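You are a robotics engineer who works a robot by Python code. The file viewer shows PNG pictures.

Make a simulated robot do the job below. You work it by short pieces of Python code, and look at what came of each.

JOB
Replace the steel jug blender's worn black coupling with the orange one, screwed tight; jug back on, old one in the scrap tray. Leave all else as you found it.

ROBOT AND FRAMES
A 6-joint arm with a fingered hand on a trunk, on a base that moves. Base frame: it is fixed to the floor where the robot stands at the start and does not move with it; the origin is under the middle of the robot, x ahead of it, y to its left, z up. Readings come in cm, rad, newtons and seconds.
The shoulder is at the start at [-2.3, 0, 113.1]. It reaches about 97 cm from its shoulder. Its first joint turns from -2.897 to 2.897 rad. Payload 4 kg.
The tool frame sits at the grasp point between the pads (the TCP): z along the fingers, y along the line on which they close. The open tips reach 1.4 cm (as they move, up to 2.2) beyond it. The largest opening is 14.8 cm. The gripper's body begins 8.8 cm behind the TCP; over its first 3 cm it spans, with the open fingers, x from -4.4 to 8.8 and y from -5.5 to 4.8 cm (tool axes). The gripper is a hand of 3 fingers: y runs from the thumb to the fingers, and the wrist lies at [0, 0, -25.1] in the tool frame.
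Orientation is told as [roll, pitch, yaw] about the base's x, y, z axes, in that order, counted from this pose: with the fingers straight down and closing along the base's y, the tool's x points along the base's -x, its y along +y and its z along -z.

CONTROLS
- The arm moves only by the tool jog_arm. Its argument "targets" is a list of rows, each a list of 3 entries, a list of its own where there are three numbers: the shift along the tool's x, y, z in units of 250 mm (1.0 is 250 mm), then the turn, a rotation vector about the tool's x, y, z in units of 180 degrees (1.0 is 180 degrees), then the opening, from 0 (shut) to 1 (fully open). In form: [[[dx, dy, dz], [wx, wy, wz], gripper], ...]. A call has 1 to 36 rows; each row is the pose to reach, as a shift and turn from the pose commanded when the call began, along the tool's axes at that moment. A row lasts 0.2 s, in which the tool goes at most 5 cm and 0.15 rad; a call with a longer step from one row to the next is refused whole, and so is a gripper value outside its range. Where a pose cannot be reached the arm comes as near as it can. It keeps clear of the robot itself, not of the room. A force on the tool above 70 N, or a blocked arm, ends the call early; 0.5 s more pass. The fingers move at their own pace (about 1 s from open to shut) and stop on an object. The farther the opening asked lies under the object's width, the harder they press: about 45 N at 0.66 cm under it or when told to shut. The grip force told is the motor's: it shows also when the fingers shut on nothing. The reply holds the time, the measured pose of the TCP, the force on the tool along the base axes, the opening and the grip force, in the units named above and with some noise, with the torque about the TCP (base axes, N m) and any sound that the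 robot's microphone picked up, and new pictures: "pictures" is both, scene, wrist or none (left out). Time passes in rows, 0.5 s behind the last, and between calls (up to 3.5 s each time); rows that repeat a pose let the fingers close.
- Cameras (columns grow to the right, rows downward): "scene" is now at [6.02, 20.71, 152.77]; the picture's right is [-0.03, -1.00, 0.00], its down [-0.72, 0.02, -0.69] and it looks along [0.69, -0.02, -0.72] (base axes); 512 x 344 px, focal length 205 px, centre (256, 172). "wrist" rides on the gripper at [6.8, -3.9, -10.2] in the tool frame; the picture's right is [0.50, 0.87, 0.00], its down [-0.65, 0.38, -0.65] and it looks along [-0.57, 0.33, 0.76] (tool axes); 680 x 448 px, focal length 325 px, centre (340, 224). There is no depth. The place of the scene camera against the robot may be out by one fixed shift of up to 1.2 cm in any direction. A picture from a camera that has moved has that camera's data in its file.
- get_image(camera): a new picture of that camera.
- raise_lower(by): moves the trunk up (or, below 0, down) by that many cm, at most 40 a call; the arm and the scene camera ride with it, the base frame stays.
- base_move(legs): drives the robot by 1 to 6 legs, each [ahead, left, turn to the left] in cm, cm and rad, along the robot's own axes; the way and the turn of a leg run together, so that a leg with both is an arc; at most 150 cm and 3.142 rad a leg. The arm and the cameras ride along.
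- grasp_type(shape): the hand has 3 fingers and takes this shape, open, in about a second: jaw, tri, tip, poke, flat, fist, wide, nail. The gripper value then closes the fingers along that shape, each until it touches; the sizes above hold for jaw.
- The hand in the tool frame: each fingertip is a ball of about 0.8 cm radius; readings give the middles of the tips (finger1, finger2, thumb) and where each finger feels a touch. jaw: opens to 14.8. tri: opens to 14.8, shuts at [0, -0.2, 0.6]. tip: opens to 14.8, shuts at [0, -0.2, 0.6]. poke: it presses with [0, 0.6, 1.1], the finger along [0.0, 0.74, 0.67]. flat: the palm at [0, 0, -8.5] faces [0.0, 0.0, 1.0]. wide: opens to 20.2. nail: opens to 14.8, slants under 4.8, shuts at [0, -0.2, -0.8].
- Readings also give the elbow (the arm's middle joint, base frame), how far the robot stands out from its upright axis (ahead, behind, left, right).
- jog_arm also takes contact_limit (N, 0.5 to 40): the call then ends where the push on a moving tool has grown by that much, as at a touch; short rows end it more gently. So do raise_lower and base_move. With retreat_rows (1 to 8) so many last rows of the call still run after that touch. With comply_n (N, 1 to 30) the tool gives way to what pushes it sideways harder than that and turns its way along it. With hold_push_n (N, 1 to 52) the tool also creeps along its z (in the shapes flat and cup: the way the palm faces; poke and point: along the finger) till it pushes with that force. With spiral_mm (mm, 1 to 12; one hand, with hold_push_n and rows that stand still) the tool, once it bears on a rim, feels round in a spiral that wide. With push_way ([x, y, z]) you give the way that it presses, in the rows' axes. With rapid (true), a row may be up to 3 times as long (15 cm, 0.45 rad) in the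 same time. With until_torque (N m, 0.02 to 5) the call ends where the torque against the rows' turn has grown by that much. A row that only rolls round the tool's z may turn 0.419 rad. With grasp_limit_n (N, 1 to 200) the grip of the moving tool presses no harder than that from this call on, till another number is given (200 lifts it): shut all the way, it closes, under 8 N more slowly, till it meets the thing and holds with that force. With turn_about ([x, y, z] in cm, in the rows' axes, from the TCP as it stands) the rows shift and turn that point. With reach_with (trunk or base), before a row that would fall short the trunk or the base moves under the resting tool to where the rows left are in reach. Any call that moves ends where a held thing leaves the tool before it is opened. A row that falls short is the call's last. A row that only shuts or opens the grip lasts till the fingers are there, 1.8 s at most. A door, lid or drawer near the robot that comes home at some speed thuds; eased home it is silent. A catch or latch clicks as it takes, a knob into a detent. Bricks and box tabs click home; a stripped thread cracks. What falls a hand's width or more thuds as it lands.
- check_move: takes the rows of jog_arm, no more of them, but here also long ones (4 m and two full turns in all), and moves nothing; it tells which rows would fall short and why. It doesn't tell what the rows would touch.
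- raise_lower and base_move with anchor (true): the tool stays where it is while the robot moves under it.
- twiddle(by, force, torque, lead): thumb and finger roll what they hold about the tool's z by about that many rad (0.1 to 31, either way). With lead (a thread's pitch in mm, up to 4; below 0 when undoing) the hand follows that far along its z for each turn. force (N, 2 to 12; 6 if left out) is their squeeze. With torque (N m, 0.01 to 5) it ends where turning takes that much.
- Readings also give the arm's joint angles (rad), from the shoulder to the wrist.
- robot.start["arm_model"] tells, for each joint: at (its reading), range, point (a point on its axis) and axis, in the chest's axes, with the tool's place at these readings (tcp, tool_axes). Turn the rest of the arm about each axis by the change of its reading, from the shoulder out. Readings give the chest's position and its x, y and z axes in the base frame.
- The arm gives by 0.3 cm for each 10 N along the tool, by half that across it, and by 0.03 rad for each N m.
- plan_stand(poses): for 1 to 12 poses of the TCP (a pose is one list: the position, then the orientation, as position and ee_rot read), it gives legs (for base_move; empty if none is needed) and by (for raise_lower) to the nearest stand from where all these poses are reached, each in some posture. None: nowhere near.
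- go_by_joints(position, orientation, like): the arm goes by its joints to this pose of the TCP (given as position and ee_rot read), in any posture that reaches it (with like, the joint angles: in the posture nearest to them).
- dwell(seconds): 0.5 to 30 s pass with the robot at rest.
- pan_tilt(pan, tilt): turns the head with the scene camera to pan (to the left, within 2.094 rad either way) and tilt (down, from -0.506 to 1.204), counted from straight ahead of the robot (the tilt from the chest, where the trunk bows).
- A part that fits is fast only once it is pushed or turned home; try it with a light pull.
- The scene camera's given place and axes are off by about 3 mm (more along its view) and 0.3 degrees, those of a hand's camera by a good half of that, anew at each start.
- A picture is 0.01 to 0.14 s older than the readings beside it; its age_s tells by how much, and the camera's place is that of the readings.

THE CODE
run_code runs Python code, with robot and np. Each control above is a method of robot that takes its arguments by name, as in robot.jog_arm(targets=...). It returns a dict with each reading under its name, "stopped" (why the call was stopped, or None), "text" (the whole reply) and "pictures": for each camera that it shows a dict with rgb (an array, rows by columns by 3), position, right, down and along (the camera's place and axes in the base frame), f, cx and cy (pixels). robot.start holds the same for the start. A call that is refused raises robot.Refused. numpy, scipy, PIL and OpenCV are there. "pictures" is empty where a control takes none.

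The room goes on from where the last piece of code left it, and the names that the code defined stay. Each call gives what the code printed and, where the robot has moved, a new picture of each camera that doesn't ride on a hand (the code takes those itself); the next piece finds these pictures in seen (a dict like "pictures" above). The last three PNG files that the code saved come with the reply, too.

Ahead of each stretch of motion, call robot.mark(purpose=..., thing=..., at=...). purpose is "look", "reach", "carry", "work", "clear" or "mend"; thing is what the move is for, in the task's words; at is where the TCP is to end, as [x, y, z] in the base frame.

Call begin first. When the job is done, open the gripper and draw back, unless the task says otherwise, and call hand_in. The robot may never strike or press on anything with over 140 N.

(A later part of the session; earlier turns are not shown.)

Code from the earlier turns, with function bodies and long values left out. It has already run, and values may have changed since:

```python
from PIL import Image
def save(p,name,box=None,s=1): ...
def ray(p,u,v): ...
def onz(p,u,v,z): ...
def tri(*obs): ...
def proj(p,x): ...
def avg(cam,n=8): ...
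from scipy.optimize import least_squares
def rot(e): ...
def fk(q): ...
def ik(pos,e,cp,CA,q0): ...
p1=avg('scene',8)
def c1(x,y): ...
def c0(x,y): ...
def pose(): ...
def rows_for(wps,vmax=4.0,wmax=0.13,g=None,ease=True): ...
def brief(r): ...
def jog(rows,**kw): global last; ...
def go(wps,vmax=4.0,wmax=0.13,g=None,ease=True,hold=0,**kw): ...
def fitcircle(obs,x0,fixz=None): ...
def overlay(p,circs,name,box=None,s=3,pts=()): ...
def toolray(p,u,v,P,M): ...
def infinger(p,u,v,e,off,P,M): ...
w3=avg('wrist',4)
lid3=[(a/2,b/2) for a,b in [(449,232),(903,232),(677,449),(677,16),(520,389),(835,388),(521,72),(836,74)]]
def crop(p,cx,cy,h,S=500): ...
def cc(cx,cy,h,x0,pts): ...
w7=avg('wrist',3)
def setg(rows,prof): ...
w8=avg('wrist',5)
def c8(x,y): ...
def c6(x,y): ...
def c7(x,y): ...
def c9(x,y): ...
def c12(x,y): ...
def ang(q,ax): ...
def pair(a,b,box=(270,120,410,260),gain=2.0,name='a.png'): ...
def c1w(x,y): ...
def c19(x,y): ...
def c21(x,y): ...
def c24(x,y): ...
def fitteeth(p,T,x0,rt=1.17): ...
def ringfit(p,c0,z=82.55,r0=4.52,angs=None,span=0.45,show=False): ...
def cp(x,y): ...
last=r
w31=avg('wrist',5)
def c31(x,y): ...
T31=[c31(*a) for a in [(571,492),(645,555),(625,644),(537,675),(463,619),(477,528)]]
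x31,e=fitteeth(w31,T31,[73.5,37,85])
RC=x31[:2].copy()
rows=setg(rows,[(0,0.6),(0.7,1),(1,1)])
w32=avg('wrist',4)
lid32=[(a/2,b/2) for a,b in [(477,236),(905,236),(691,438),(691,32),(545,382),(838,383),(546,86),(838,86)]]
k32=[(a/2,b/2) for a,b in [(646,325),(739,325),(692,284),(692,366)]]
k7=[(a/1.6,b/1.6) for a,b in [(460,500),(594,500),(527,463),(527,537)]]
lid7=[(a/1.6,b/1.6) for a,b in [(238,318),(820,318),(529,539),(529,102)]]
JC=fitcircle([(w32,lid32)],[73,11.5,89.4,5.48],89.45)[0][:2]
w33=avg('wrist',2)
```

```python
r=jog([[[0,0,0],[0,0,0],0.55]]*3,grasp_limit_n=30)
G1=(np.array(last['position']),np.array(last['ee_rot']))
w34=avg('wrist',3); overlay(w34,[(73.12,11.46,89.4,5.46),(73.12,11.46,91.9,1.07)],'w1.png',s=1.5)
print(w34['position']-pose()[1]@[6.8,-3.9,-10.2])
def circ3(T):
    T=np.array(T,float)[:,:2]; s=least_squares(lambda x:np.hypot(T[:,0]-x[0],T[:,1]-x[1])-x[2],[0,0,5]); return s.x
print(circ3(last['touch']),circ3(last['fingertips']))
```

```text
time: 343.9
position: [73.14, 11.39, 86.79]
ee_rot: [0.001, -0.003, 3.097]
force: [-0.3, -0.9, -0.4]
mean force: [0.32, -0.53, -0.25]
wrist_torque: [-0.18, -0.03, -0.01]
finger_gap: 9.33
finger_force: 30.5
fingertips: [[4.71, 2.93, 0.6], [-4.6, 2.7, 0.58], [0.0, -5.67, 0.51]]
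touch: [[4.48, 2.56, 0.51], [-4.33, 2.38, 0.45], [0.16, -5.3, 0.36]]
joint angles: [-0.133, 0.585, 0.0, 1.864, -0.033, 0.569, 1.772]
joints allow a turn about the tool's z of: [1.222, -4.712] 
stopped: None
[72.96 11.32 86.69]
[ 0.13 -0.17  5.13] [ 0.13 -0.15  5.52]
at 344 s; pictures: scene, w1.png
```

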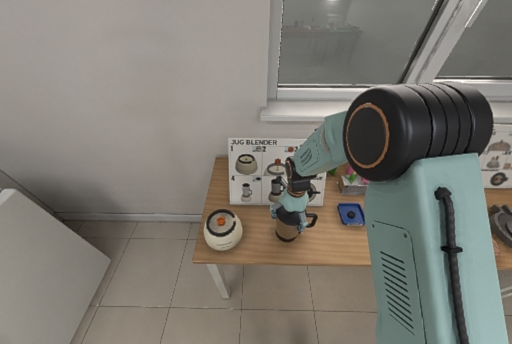

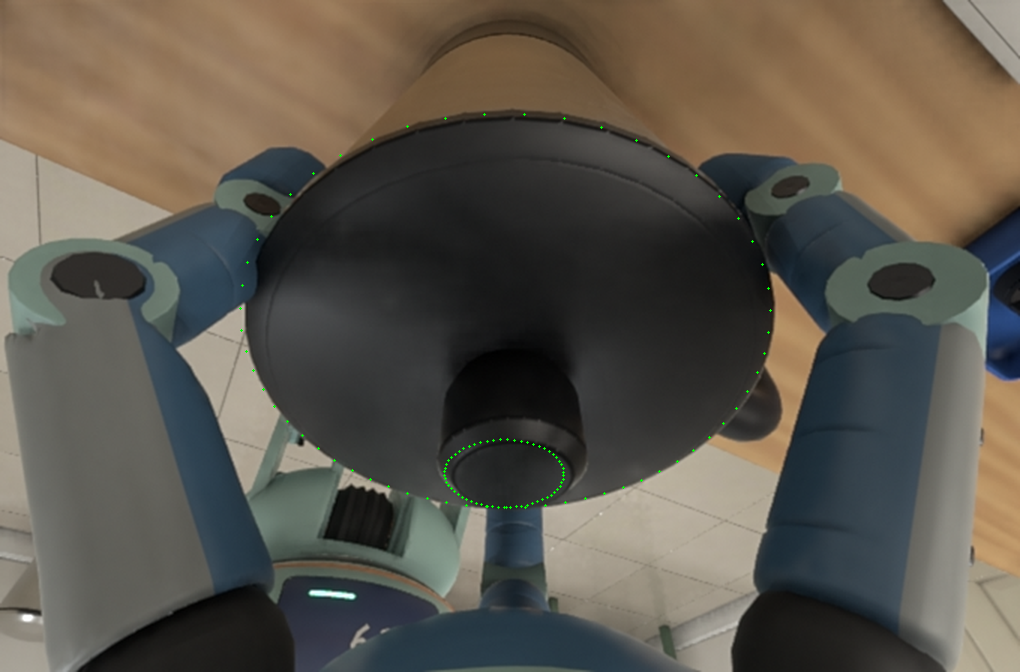

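```python
robot.mark(purpose='carry',thing='jug',at=[73.45,36.93,95.2])
Y=3.097+0.2
r=go([([73.14,11.5,89.5],[0,0,3.097]),([73.2,15,95.5],[0,0,3.14]),([73.3,24,99.8],[0,0,3.22]),([73.45,34,100.2],[0,0,Y]),([73.45,36.93,99.3],[0,0,Y]),([73.45,36.93,98.2],[0,0,Y])],vmax=3.3)
w35=avg('wrist',5); save(w35,'w.png',(220,0,460,120),6); save(w35,'w1.png',s=1.5)
p35=avg('scene',8); save(p35,'a.png',(190,170,260,260),11)
print(w35['position']-pose()[1]@[6.8,-3.9,-10.2],circ3(last['touch']),circ3(last['fingertips']))
```

```text
time: 346.9
position: [73.39, 36.77, 98.14]
ee_rot: [-0.002, -0.001, -2.986]
force: [-0.2, 0.7, -5.7]
wrist_torque: [0.06, 0.0, 0.0]
finger_gap: 9.33
finger_force: 30.3
fingertips: [[4.71, 2.81, 0.6], [-4.49, 2.72, 0.61], [0.0, -5.67, 0.51]]
touch: [[4.41, 2.5, 0.49], [-4.23, 2.45, 0.59], [0.1, -5.32, 0.43]]
joint angles: [-0.593, 0.606, 0.0, 1.436, -0.082, 0.995, 2.049]
joints allow a turn about the tool's z of: [0.873, -5.061] 
stopped: None
[73.35 36.84 98.17] [ 0.11 -0.23  5.09] [ 0.14 -0.2   5.47]
at 347 s; pictures: scene, w.png, w1.png, a.png
```

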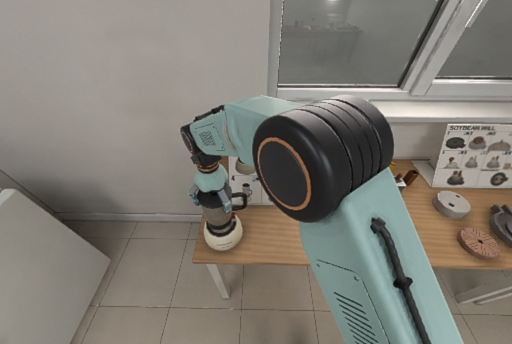

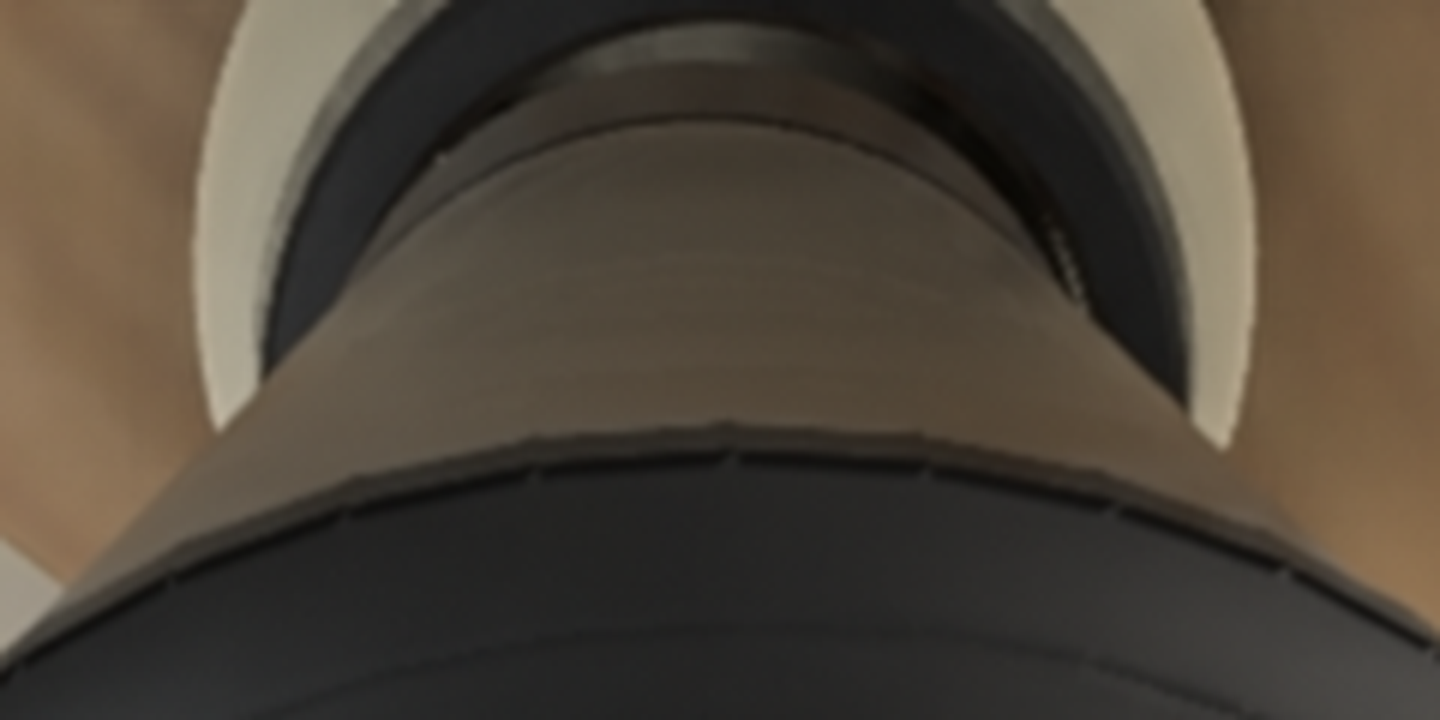

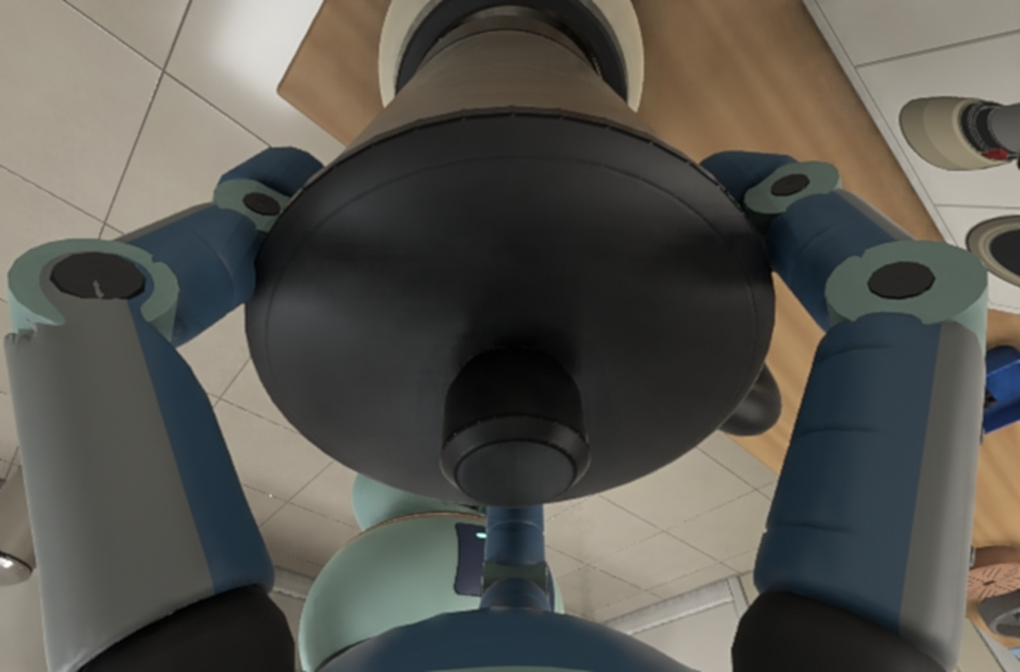

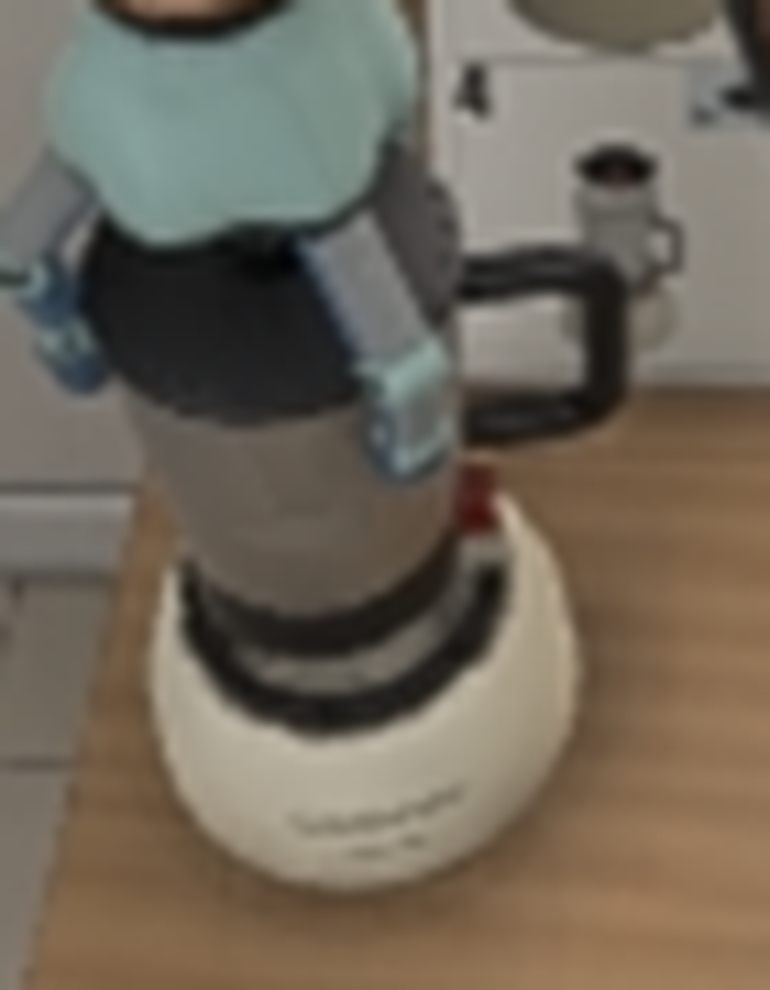

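```python
def c35(x,y): return (220+x/6,y/6)
foot=[c35(*a) for a in [(700,59),(560,84),(850,84),(440,157),(965,153)]]
seam=[c35(*a) for a in [(705,116),(560,143),(850,143),(400,243),(1015,243)]]
ringi=[c35(*a) for a in [(722,22),(600,42),(840,42),(535,75)]]
def fitfix(p,pts,z,r0,c0):
    q=np.array([onz(p,*a,z) for a in pts]); s=least_squares(lambda x:np.hypot(q[:,0]-x[0],q[:,1]-x[1])-r0,c0); return s.x,np.round(s.fun,2)
print('foot',fitcircle([(w35,foot)],[73.5,37,85,4.3],85.6))
for r0 in (4.25,4.35,4.45): print(r0,fitfix(w35,foot,85.6,r0,[73.5,37]))
print('ring in',fitfix(w35,ringi,83.3,4.5,[73.5,37]))
print('ring out',fitfix(w35,[c35(262,370),c35(1192,370),c35(445,3),c35(1000,3)],83.0,5.55,[73.5,37]))
overlay(w35,[(73.55,37.1,83.7,5.53),(73.55,37.1,82.55,5.53),(73.55,37.1,83.3,4.5),(73.55,37.1,85.6,4.35)],'w.png',(220,0,460,120),6)
# foot radius from the picture at the table, where the jug's axis is known
save(w33,'w1.png',(220,0,460,120),6)
```

```text
foot (array([73.39, 37.07, 85.6 ,  4.68]), np.float64(0.08954509714923427))
4.25 (array([73.76, 37.37]), array([-0.05, -0.01, -0.01,  0.05,  0.05]))
4.35 (array([73.68, 37.3 ]), array([-0.04, -0.01, -0.  ,  0.04,  0.03]))
4.45 (array([73.59, 37.23]), array([-0.03, -0.  , -0.  ,  0.02,  0.02]))
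ring in (array([73.66, 37.08]), array([-0.01,  0.01,  0.  , -0.  ]))
ring out (array([73.68, 37.03]), array([ 0.11,  0.13, -0.  , -0.05]))
at 347 s; pictures: w.png, w1.png
```

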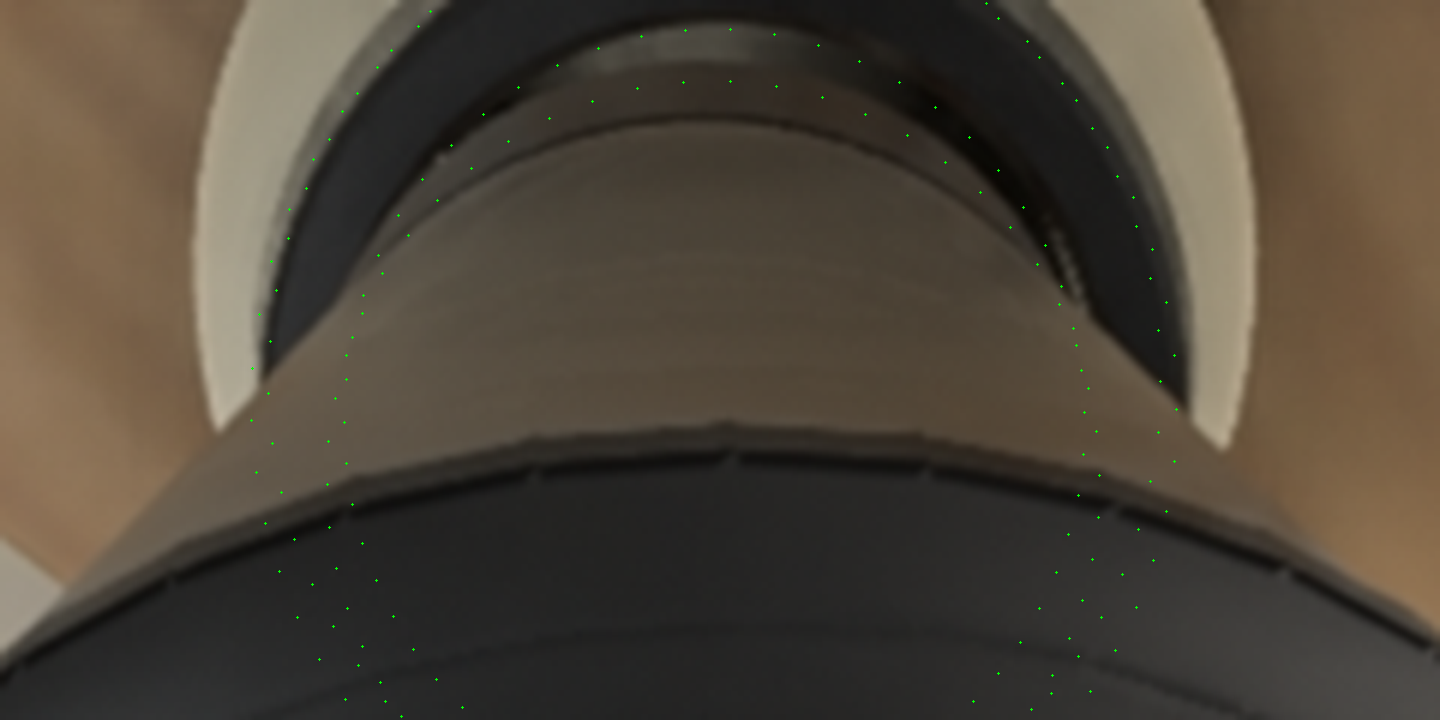

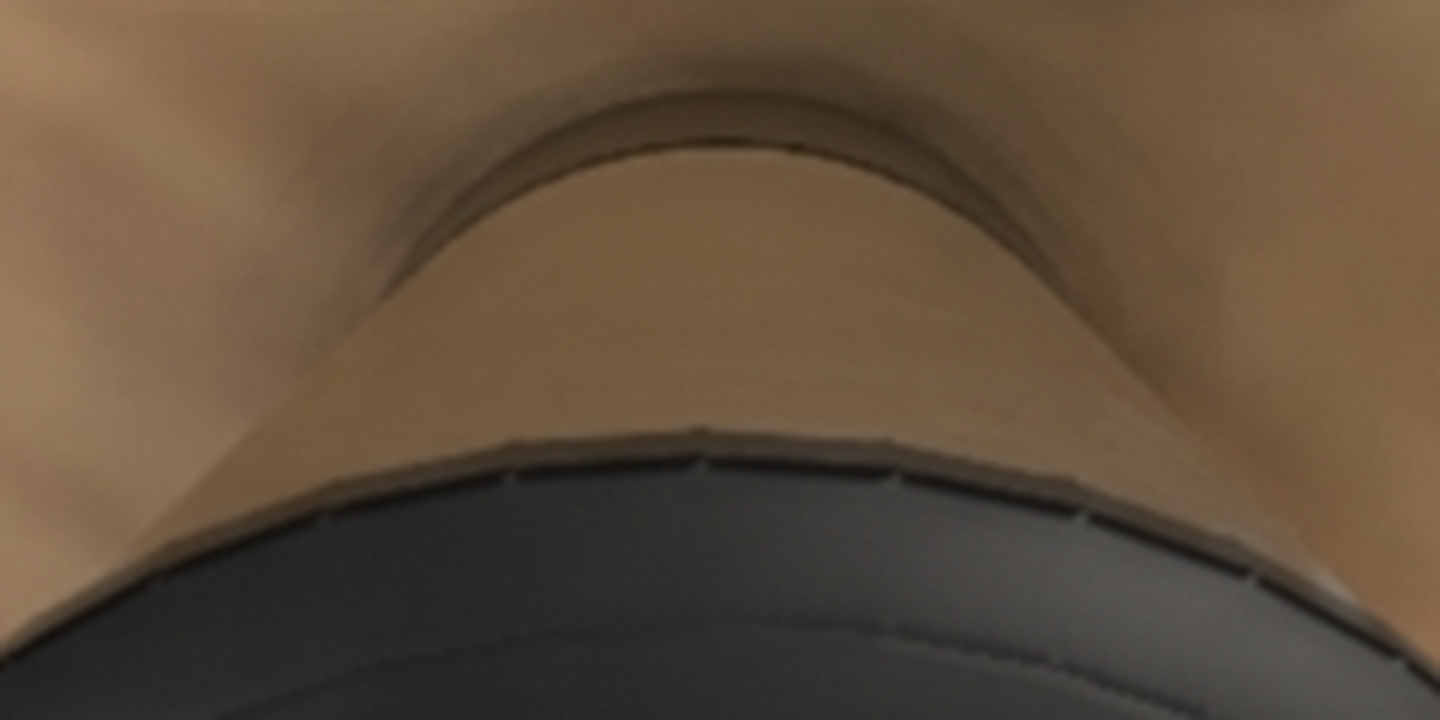

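```python
f33=[c35(*a) for a in [(725,88),(580,117),(870,115),(470,190),(980,185)]]
q=np.array([onz(w33,*a,74.25) for a in f33]); rr=np.hypot(q[:,0]-73.1,q[:,1]-11.5); print(rr, fitcircle([(w33,f33)],[73,11.5,74,4.3],74.25))
fc=fitfix(w35,foot,85.62,rr.mean(),[73.5,37]); print(fc)
print('w34',fitfix(w34,[(510/1.5,19/1.5)]*1+[(470/1.5,27/1.5),(550/1.5,28/1.5)],74.25,rr.mean(),[73,11.5]))
lid35=[(a/1.5,b/1.5) for a,b in [(245,312),(775,312),(510,107)]]
print('lid now',fitfix(w35,lid35,89.4+11.35,5.5,[73.5,37]),'lid at table',fitfix(w33,[(a/1.5,b/1.5) for a,b in [(245,312),(772,312),(510,108)]],89.4,5.5,[73,11.5]))
```

```text
[4.47 4.47 4.48 4.43 4.46] (array([73.22, 11.54, 74.25,  4.35]), np.float64(0.061413514228528435))
(array([73.58, 37.22]), array([-0.03, -0.  , -0.  ,  0.02,  0.02]))
w34 (array([73.18, 11.47]), array([-0.,  0.,  0.]))
lid now (array([73.53, 36.95]), array([ 0.01,  0.01, -0.01])) lid at table (array([73.12, 11.55]), array([ 0.01,  0.01, -0.01]))
at 347 s; pictures: none, as the robot has not moved
```

```python
robot.mark(purpose='carry',thing='jug',at=[73.45,36.8,95.2])
P,M=pose()
rv=M.T@np.array([-0.013,0,0])/np.pi
rows=[[list(M.T@np.array([0.06,0.02,-d])/25),list(rv),0.55] for d in (0.2,0.5,0.9,1.3,1.6,1.9,2.2,2.5,2.8,3.05,3.3,3.55)]
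r=jog(rows,contact_limit=9)
w36=avg('wrist',4); save(w36,'w.png',(220,0,460,120),6)
p36=avg('scene',8); save(p36,'a.png',(190,170,260,260),11)
```

```text
time: 349.9
position: [73.37, 37.0, 95.18]
ee_rot: [0.013, -0.002, -2.98]
force: [0.0, -0.3, -1.1]
wrist_torque: [-0.08, 0.0, -0.06]
finger_gap: 9.3
finger_force: 30.5
fingertips: [[4.76, 2.8, 0.56], [-4.36, 2.67, 0.64], [0.0, -5.67, 0.51]]
touch: [[4.4, 2.45, 0.48], [-4.13, 2.42, 0.52], [0.15, -5.25, 0.35]]
joint angles: [-0.597, 0.654, 0.0, 1.442, -0.105, 0.953, 2.065]
joints allow a turn about the tool's z of: [0.873, -5.061]
stopped in row 12: the force on the tool changed by as much as was asked; the commanded pose now lies on the row's line, as far along as the tool got 
stopped: stopped in row 12: the force on the tool changed by as much as was asked; the commanded pose now lies on the row's line, as far along as the tool got
at 350 s; pictures: scene, w.png, a.png
```

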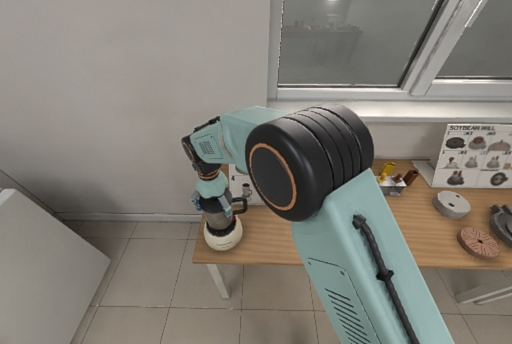

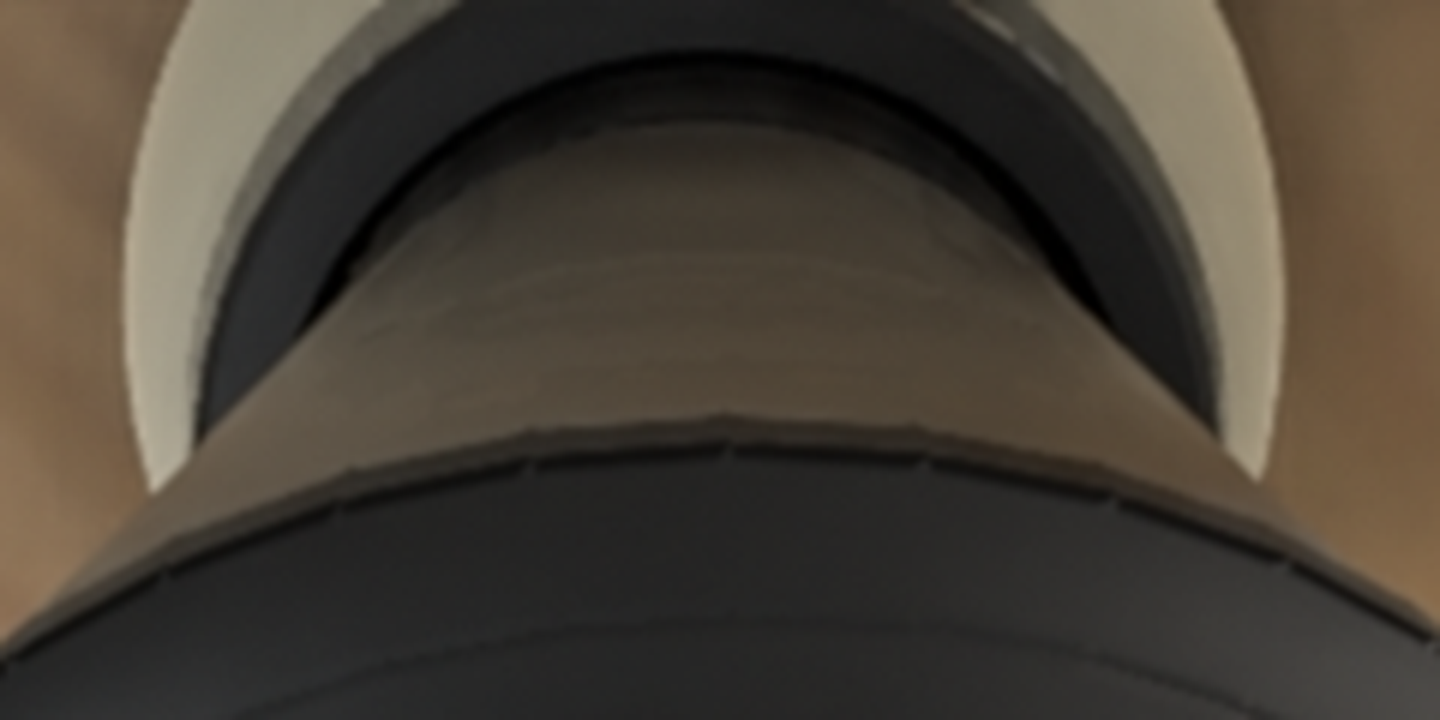

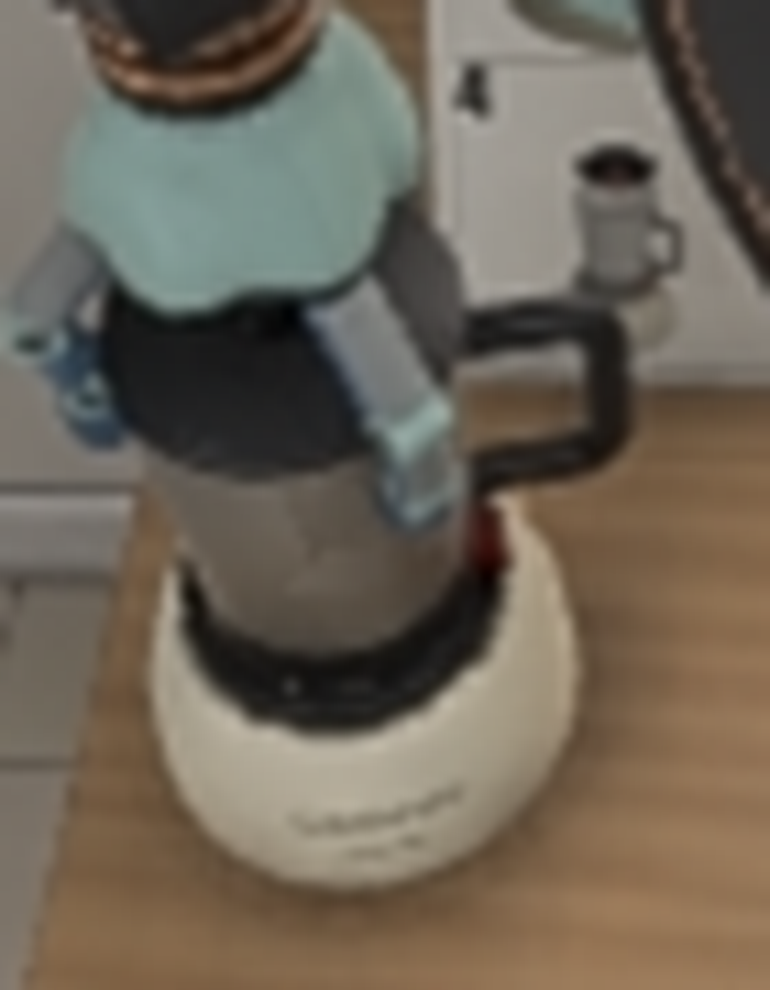

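```python
robot.mark(purpose='work',thing='jug',at=[73.4,37.0,95.0])
P,M=pose()
rows=[[list(M.T@np.array([0,0,-d])/25),[0,0,0],0.55] for d in (0.15,0.3,0.45,0.6,0.75,0.9)]
r=jog(rows,contact_limit=18)
w37=avg('wrist',4); save(w37,'w.png',(220,0,460,120),6)
```

```text
time: 351.3
position: [73.45, 36.91, 95.18]
ee_rot: [0.014, 0.001, -2.98]
force: [-0.4, -0.9, 14.5]
wrist_torque: [-0.21, 0.02, 0.07]
finger_gap: 9.26
finger_force: 29.7
fingertips: [[4.73, 2.74, 0.57], [-4.36, 2.67, 0.64], [0.0, -5.67, 0.51]]
touch: [[4.38, 2.56, 0.45], [-4.2, 2.38, 0.58], [0.07, -5.35, 0.42]]
joint angles: [-0.597, 0.656, 0.0, 1.442, -0.105, 0.946, 2.065]
joints allow a turn about the tool's z of: [0.873, -5.061] 
stopped: None
at 351 s; pictures: scene, w.png
```

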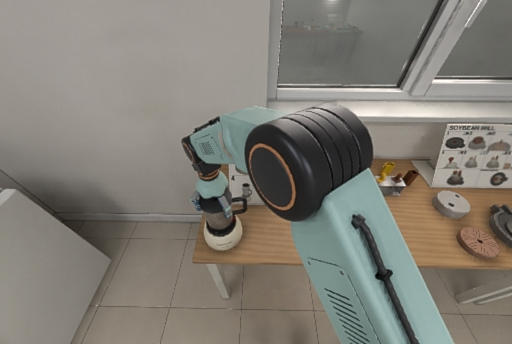

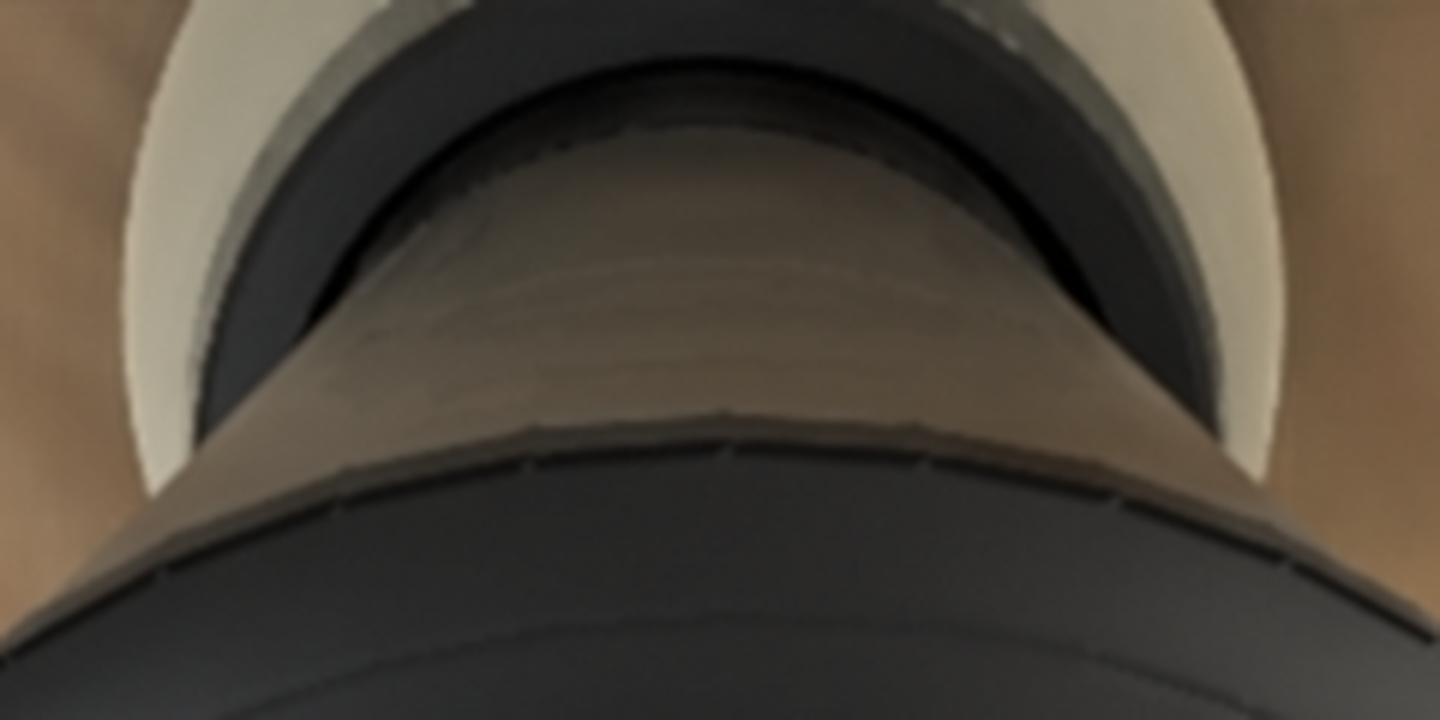

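```python
P,M=pose()
rows=[[list(M.T@np.array([0,0,d])/25),[0,0,0],0.55] for d in (0.4,0.8,1.1,1.35,1.35,1.35,1.35)]
r=jog(rows)
w38=avg('wrist',4); save(w38,'w.png',(220,0,460,120),6)
```

```text
time: 352.8
position: [73.45, 37.02, 95.83]
ee_rot: [0.018, -0.004, -2.979]
force: [0.3, -2.3, -6.4]
mean force: [0.11, -1.98, -5.1]
wrist_torque: [-0.2, 0.02, -0.02]
finger_gap: 9.27
finger_force: 29.8
fingertips: [[4.73, 2.74, 0.57], [-4.49, 2.75, 0.63], [0.07, -5.69, 0.65]]
touch: [[4.43, 2.58, 0.5], [-4.09, 2.42, 0.51], [0.09, -5.25, 0.37]]
joint angles: [-0.599, 0.649, 0.0, 1.435, -0.106, 0.965, 2.066]
joints allow a turn about the tool's z of: [0.873, -5.061] 
stopped: None
at 353 s; pictures: scene, w.png
```

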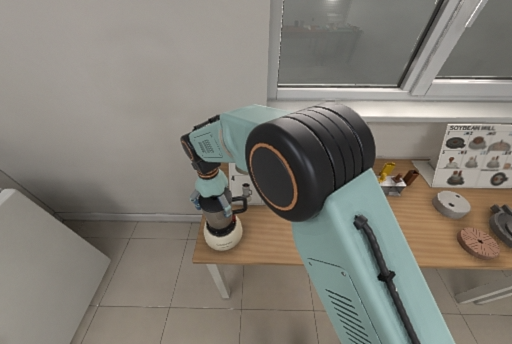

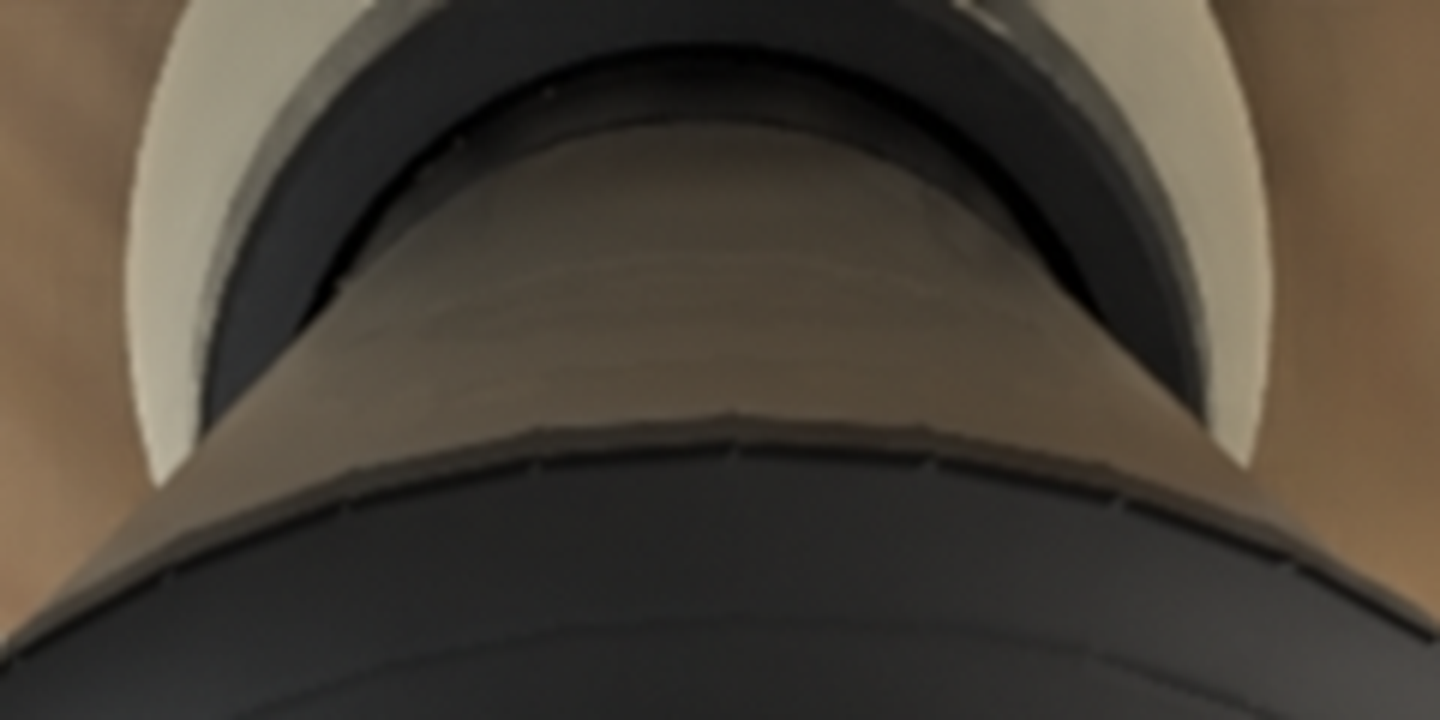

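```python
robot.mark(purpose='carry',thing='jug',at=[73.45,36.93,95.15])
P,M=pose()
rows=[[list(M.T@np.array([0,-0.08,-d])/25),[0,0,0],0.55] for d in (0.3,0.6,0.85)]
r=jog(rows)
robot.mark(purpose='clear',thing='jug',at=[73.5,37.05,101.5])
r=jog([[[0,0,0],[0,0,0],0.9]]*2)
w39=avg('wrist',4); save(w39,'w.png',s=1.6); save(w39,'w1.png',(220,0,460,120),6)
```

```text
time: 353.7
position: [73.35, 36.81, 95.22]
ee_rot: [0.016, -0.002, -2.982]
force: [1.1, 0.0, 3.2]
wrist_torque: [-0.17, -0.02, -0.02]
finger_gap: 9.26
finger_force: 29.9
fingertips: [[4.73, 2.74, 0.57], [-4.48, 2.69, 0.62], [-0.01, -5.67, 0.51]]
touch: [[4.33, 2.45, 0.51], [-4.12, 2.34, 0.52], [0.07, -5.33, 0.42]]
joint angles: [-0.597, 0.653, 0.0, 1.445, -0.106, 0.948, 2.066]
joints allow a turn about the tool's z of: [0.873, -5.061] 
stopped: None
time: 356.1
position: [73.37, 36.81, 95.26]
ee_rot: [0.021, 0.001, -2.981]
force: [-0.4, -1.0, 0.1]
mean force: [-0.09, -0.07, -0.81]
wrist_torque: [-0.02, 0.03, -0.02]
finger_gap: 13.4
finger_force: 0.1
fingertips: [[6.49, 3.82, 0.62], [-6.54, 3.69, 0.59], [0.02, -7.51, 0.57]]
joint angles: [-0.599, 0.653, 0.0, 1.442, -0.11, 0.953, 2.068]
joints allow a turn about the tool's z of: [0.873, -5.061] 
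stopped: None
at 356 s; pictures: scene, w.png, w1.png
```

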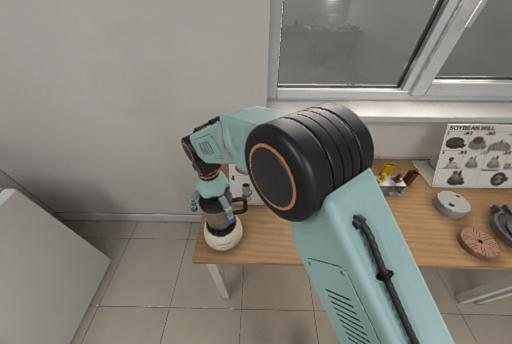

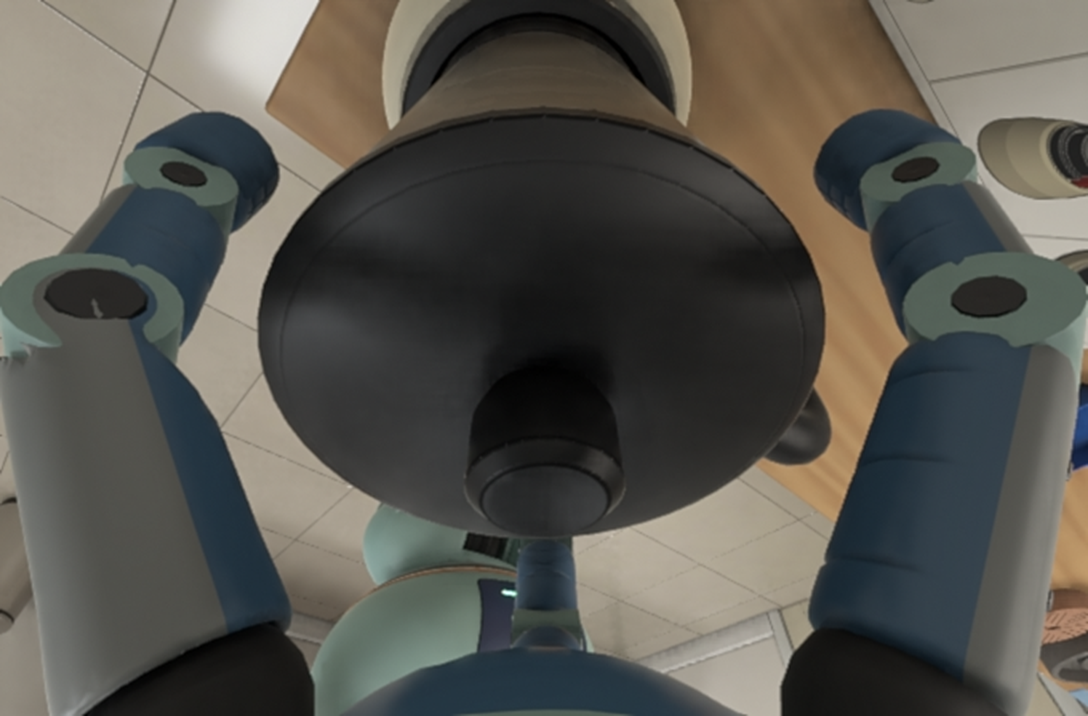

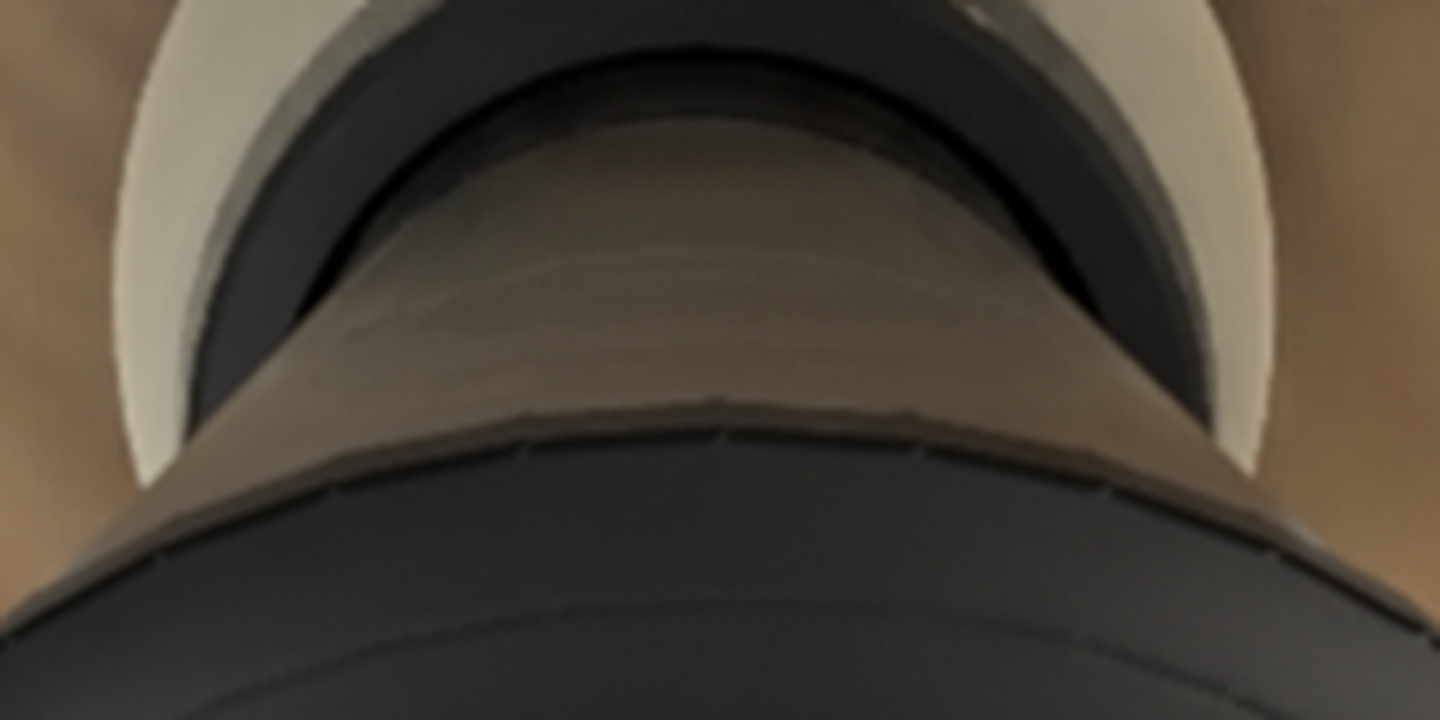

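```python
robot.mark(purpose='work',thing='lid of the jug',at=[73.52,37.08,99.8])
Yw=last['ee_rot'][2]
P,M=pose()
rows=rows_for([([73.5,37.05,101.2],[0,0,Yw])],vmax=2.5)
rows=setg(rows,[(0,0.9),(1,0.9)])
rows+=[[rows[-1][0],rows[-1][1],0.38]]
r=jog(rows)
P,M=pose()
rows=[[list(M.T@np.array([0,0,-d])/25),[0,0,0],0.38] for d in np.arange(0.4,3.61,0.32)]
r=jog(rows,contact_limit=28)
w40=avg('wrist',4); save(w40,'w.png',s=1.6)
```

```text
time: 359.2
position: [73.51, 36.96, 100.69]
ee_rot: [-0.008, -0.002, -2.98]
force: [-0.5, 0.8, -1.0]
wrist_torque: [0.0, 0.02, 0.01]
finger_gap: 5.13
finger_force: 0.1
fingertips: [[2.5, 1.51, 0.44], [-2.5, 1.4, 0.45], [-0.05, -3.31, 0.43]]
joint angles: [-0.595, 0.581, 0.0, 1.403, -0.073, 1.052, 2.039]
joints allow a turn about the tool's z of: [0.873, -5.061] 
stopped: None
time: 361.5
position: [73.64, 37.12, 99.39]
ee_rot: [-0.007, 0.001, -2.979]
force: [-0.7, -1.3, 0.5]
wrist_torque: [-0.01, -0.02, 0.01]
finger_gap: 4.43
finger_force: 13.8
fingertips: [[1.72, 0.98, 0.08], [-1.82, 0.98, 0.04], [0.03, -2.31, 0.18]]
touch: [[1.09, 0.59, 0.1], [-1.09, 0.68, 0.14], -]
joint angles: [-0.593, 0.599, 0.0, 1.408, -0.075, 1.028, 2.037]
joints allow a turn about the tool's z of: [0.873, -5.061]
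heard: snap
stopped in row 9: the force on the tool changed by as much as was asked; the commanded pose now lies on the row's line, as far along as the tool got 
stopped: stopped in row 9: the force on the tool changed by as much as was asked; the commanded pose now lies on the row's line, as far along as the tool got
at 361 s; pictures: scene, w.png
```

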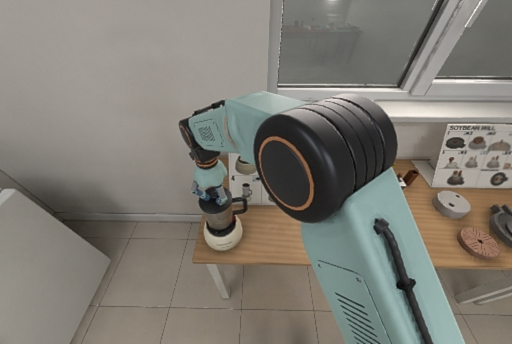

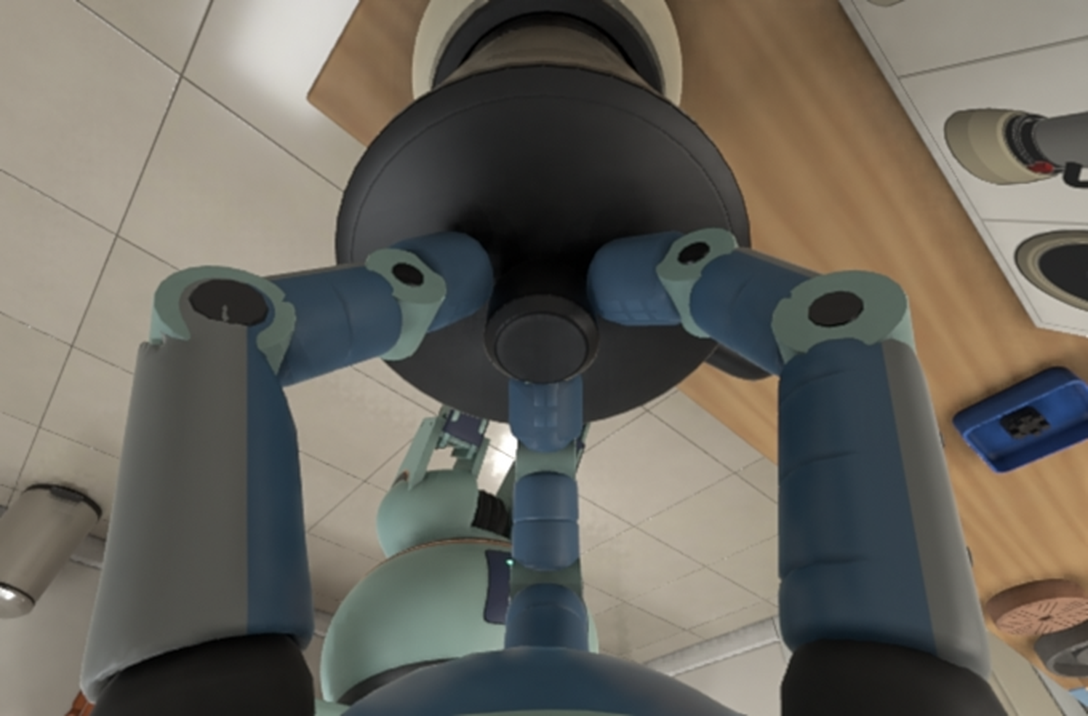

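```python
robot.mark(purpose='clear',thing='jug',at=[62,18,112])
r=jog([[[0,0,-0.05/25],[0,0,0],0.55]]*2)
print(last.get('touch'))
```

```text
time: 362.9
position: [73.63, 36.99, 99.59]
ee_rot: [-0.008, 0.0, -2.982]
force: [0.8, 0.3, 0.1]
wrist_torque: [0.01, -0.02, -0.03]
finger_gap: 8.25
finger_force: 0.1
fingertips: [[4.39, 2.48, 0.59], [-4.15, 2.39, 0.61], [0.01, -4.97, 0.63]]
touch: [[4.62, 2.23, 1.47], -, -]
joint angles: [-0.593, 0.595, 0.0, 1.414, -0.073, 1.026, 2.037]
joints allow a turn about the tool's z of: [0.873, -5.061] 
stopped: None
[[4.62, 2.23, 1.47], None, None]
at 363 s; pictures: scene
```

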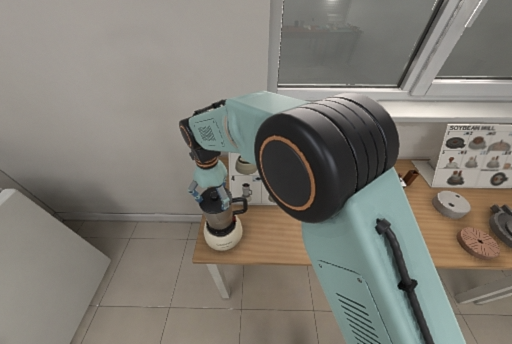

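```python
robot.mark(purpose='clear',thing='jug',at=[62,2,114])
rows=rows_for([([73.6,37,105],[0,0,-2.98]),([70,27,111],[0,0,-2.98]),([62,2,114],[0,0,-2.98])],vmax=4.2)
rows=setg(rows,[(0,0.55),(0.25,0.55),(0.7,1),(1,1)])
r=jog(rows)
p41=avg('scene',10)
A=Image.fromarray(p1['rgb']).crop((190,170,260,255)).resize((700,850),Image.LANCZOS)
B=Image.fromarray(p41['rgb']).crop((190,170,260,255)).resize((700,850),Image.LANCZOS)
C=Image.new('RGB',(1400,850));C.paste(A,(0,0));C.paste(B,(700,0));C.save('a.png')
save(p41,'b.png',(180,110,512,290),4)
```

```text
time: 365.9
position: [61.69, 1.9, 114.09]
ee_rot: [-0.004, 0.0, -2.978]
force: [-0.3, 0.2, 0.6]
wrist_torque: [0.02, -0.01, 0.02]
finger_gap: 14.65
finger_force: 0.1
fingertips: [[7.11, 4.13, 0.66], [-7.1, 4.05, 0.53], [0.0, -8.15, 0.61]]
joint angles: [0.091, -0.105, 0.0, 1.988, 0.016, 1.131, 1.312]
joints allow a turn about the tool's z of: [1.571, -4.189] 
stopped: None
at 366 s; pictures: scene, a.png, b.png
```

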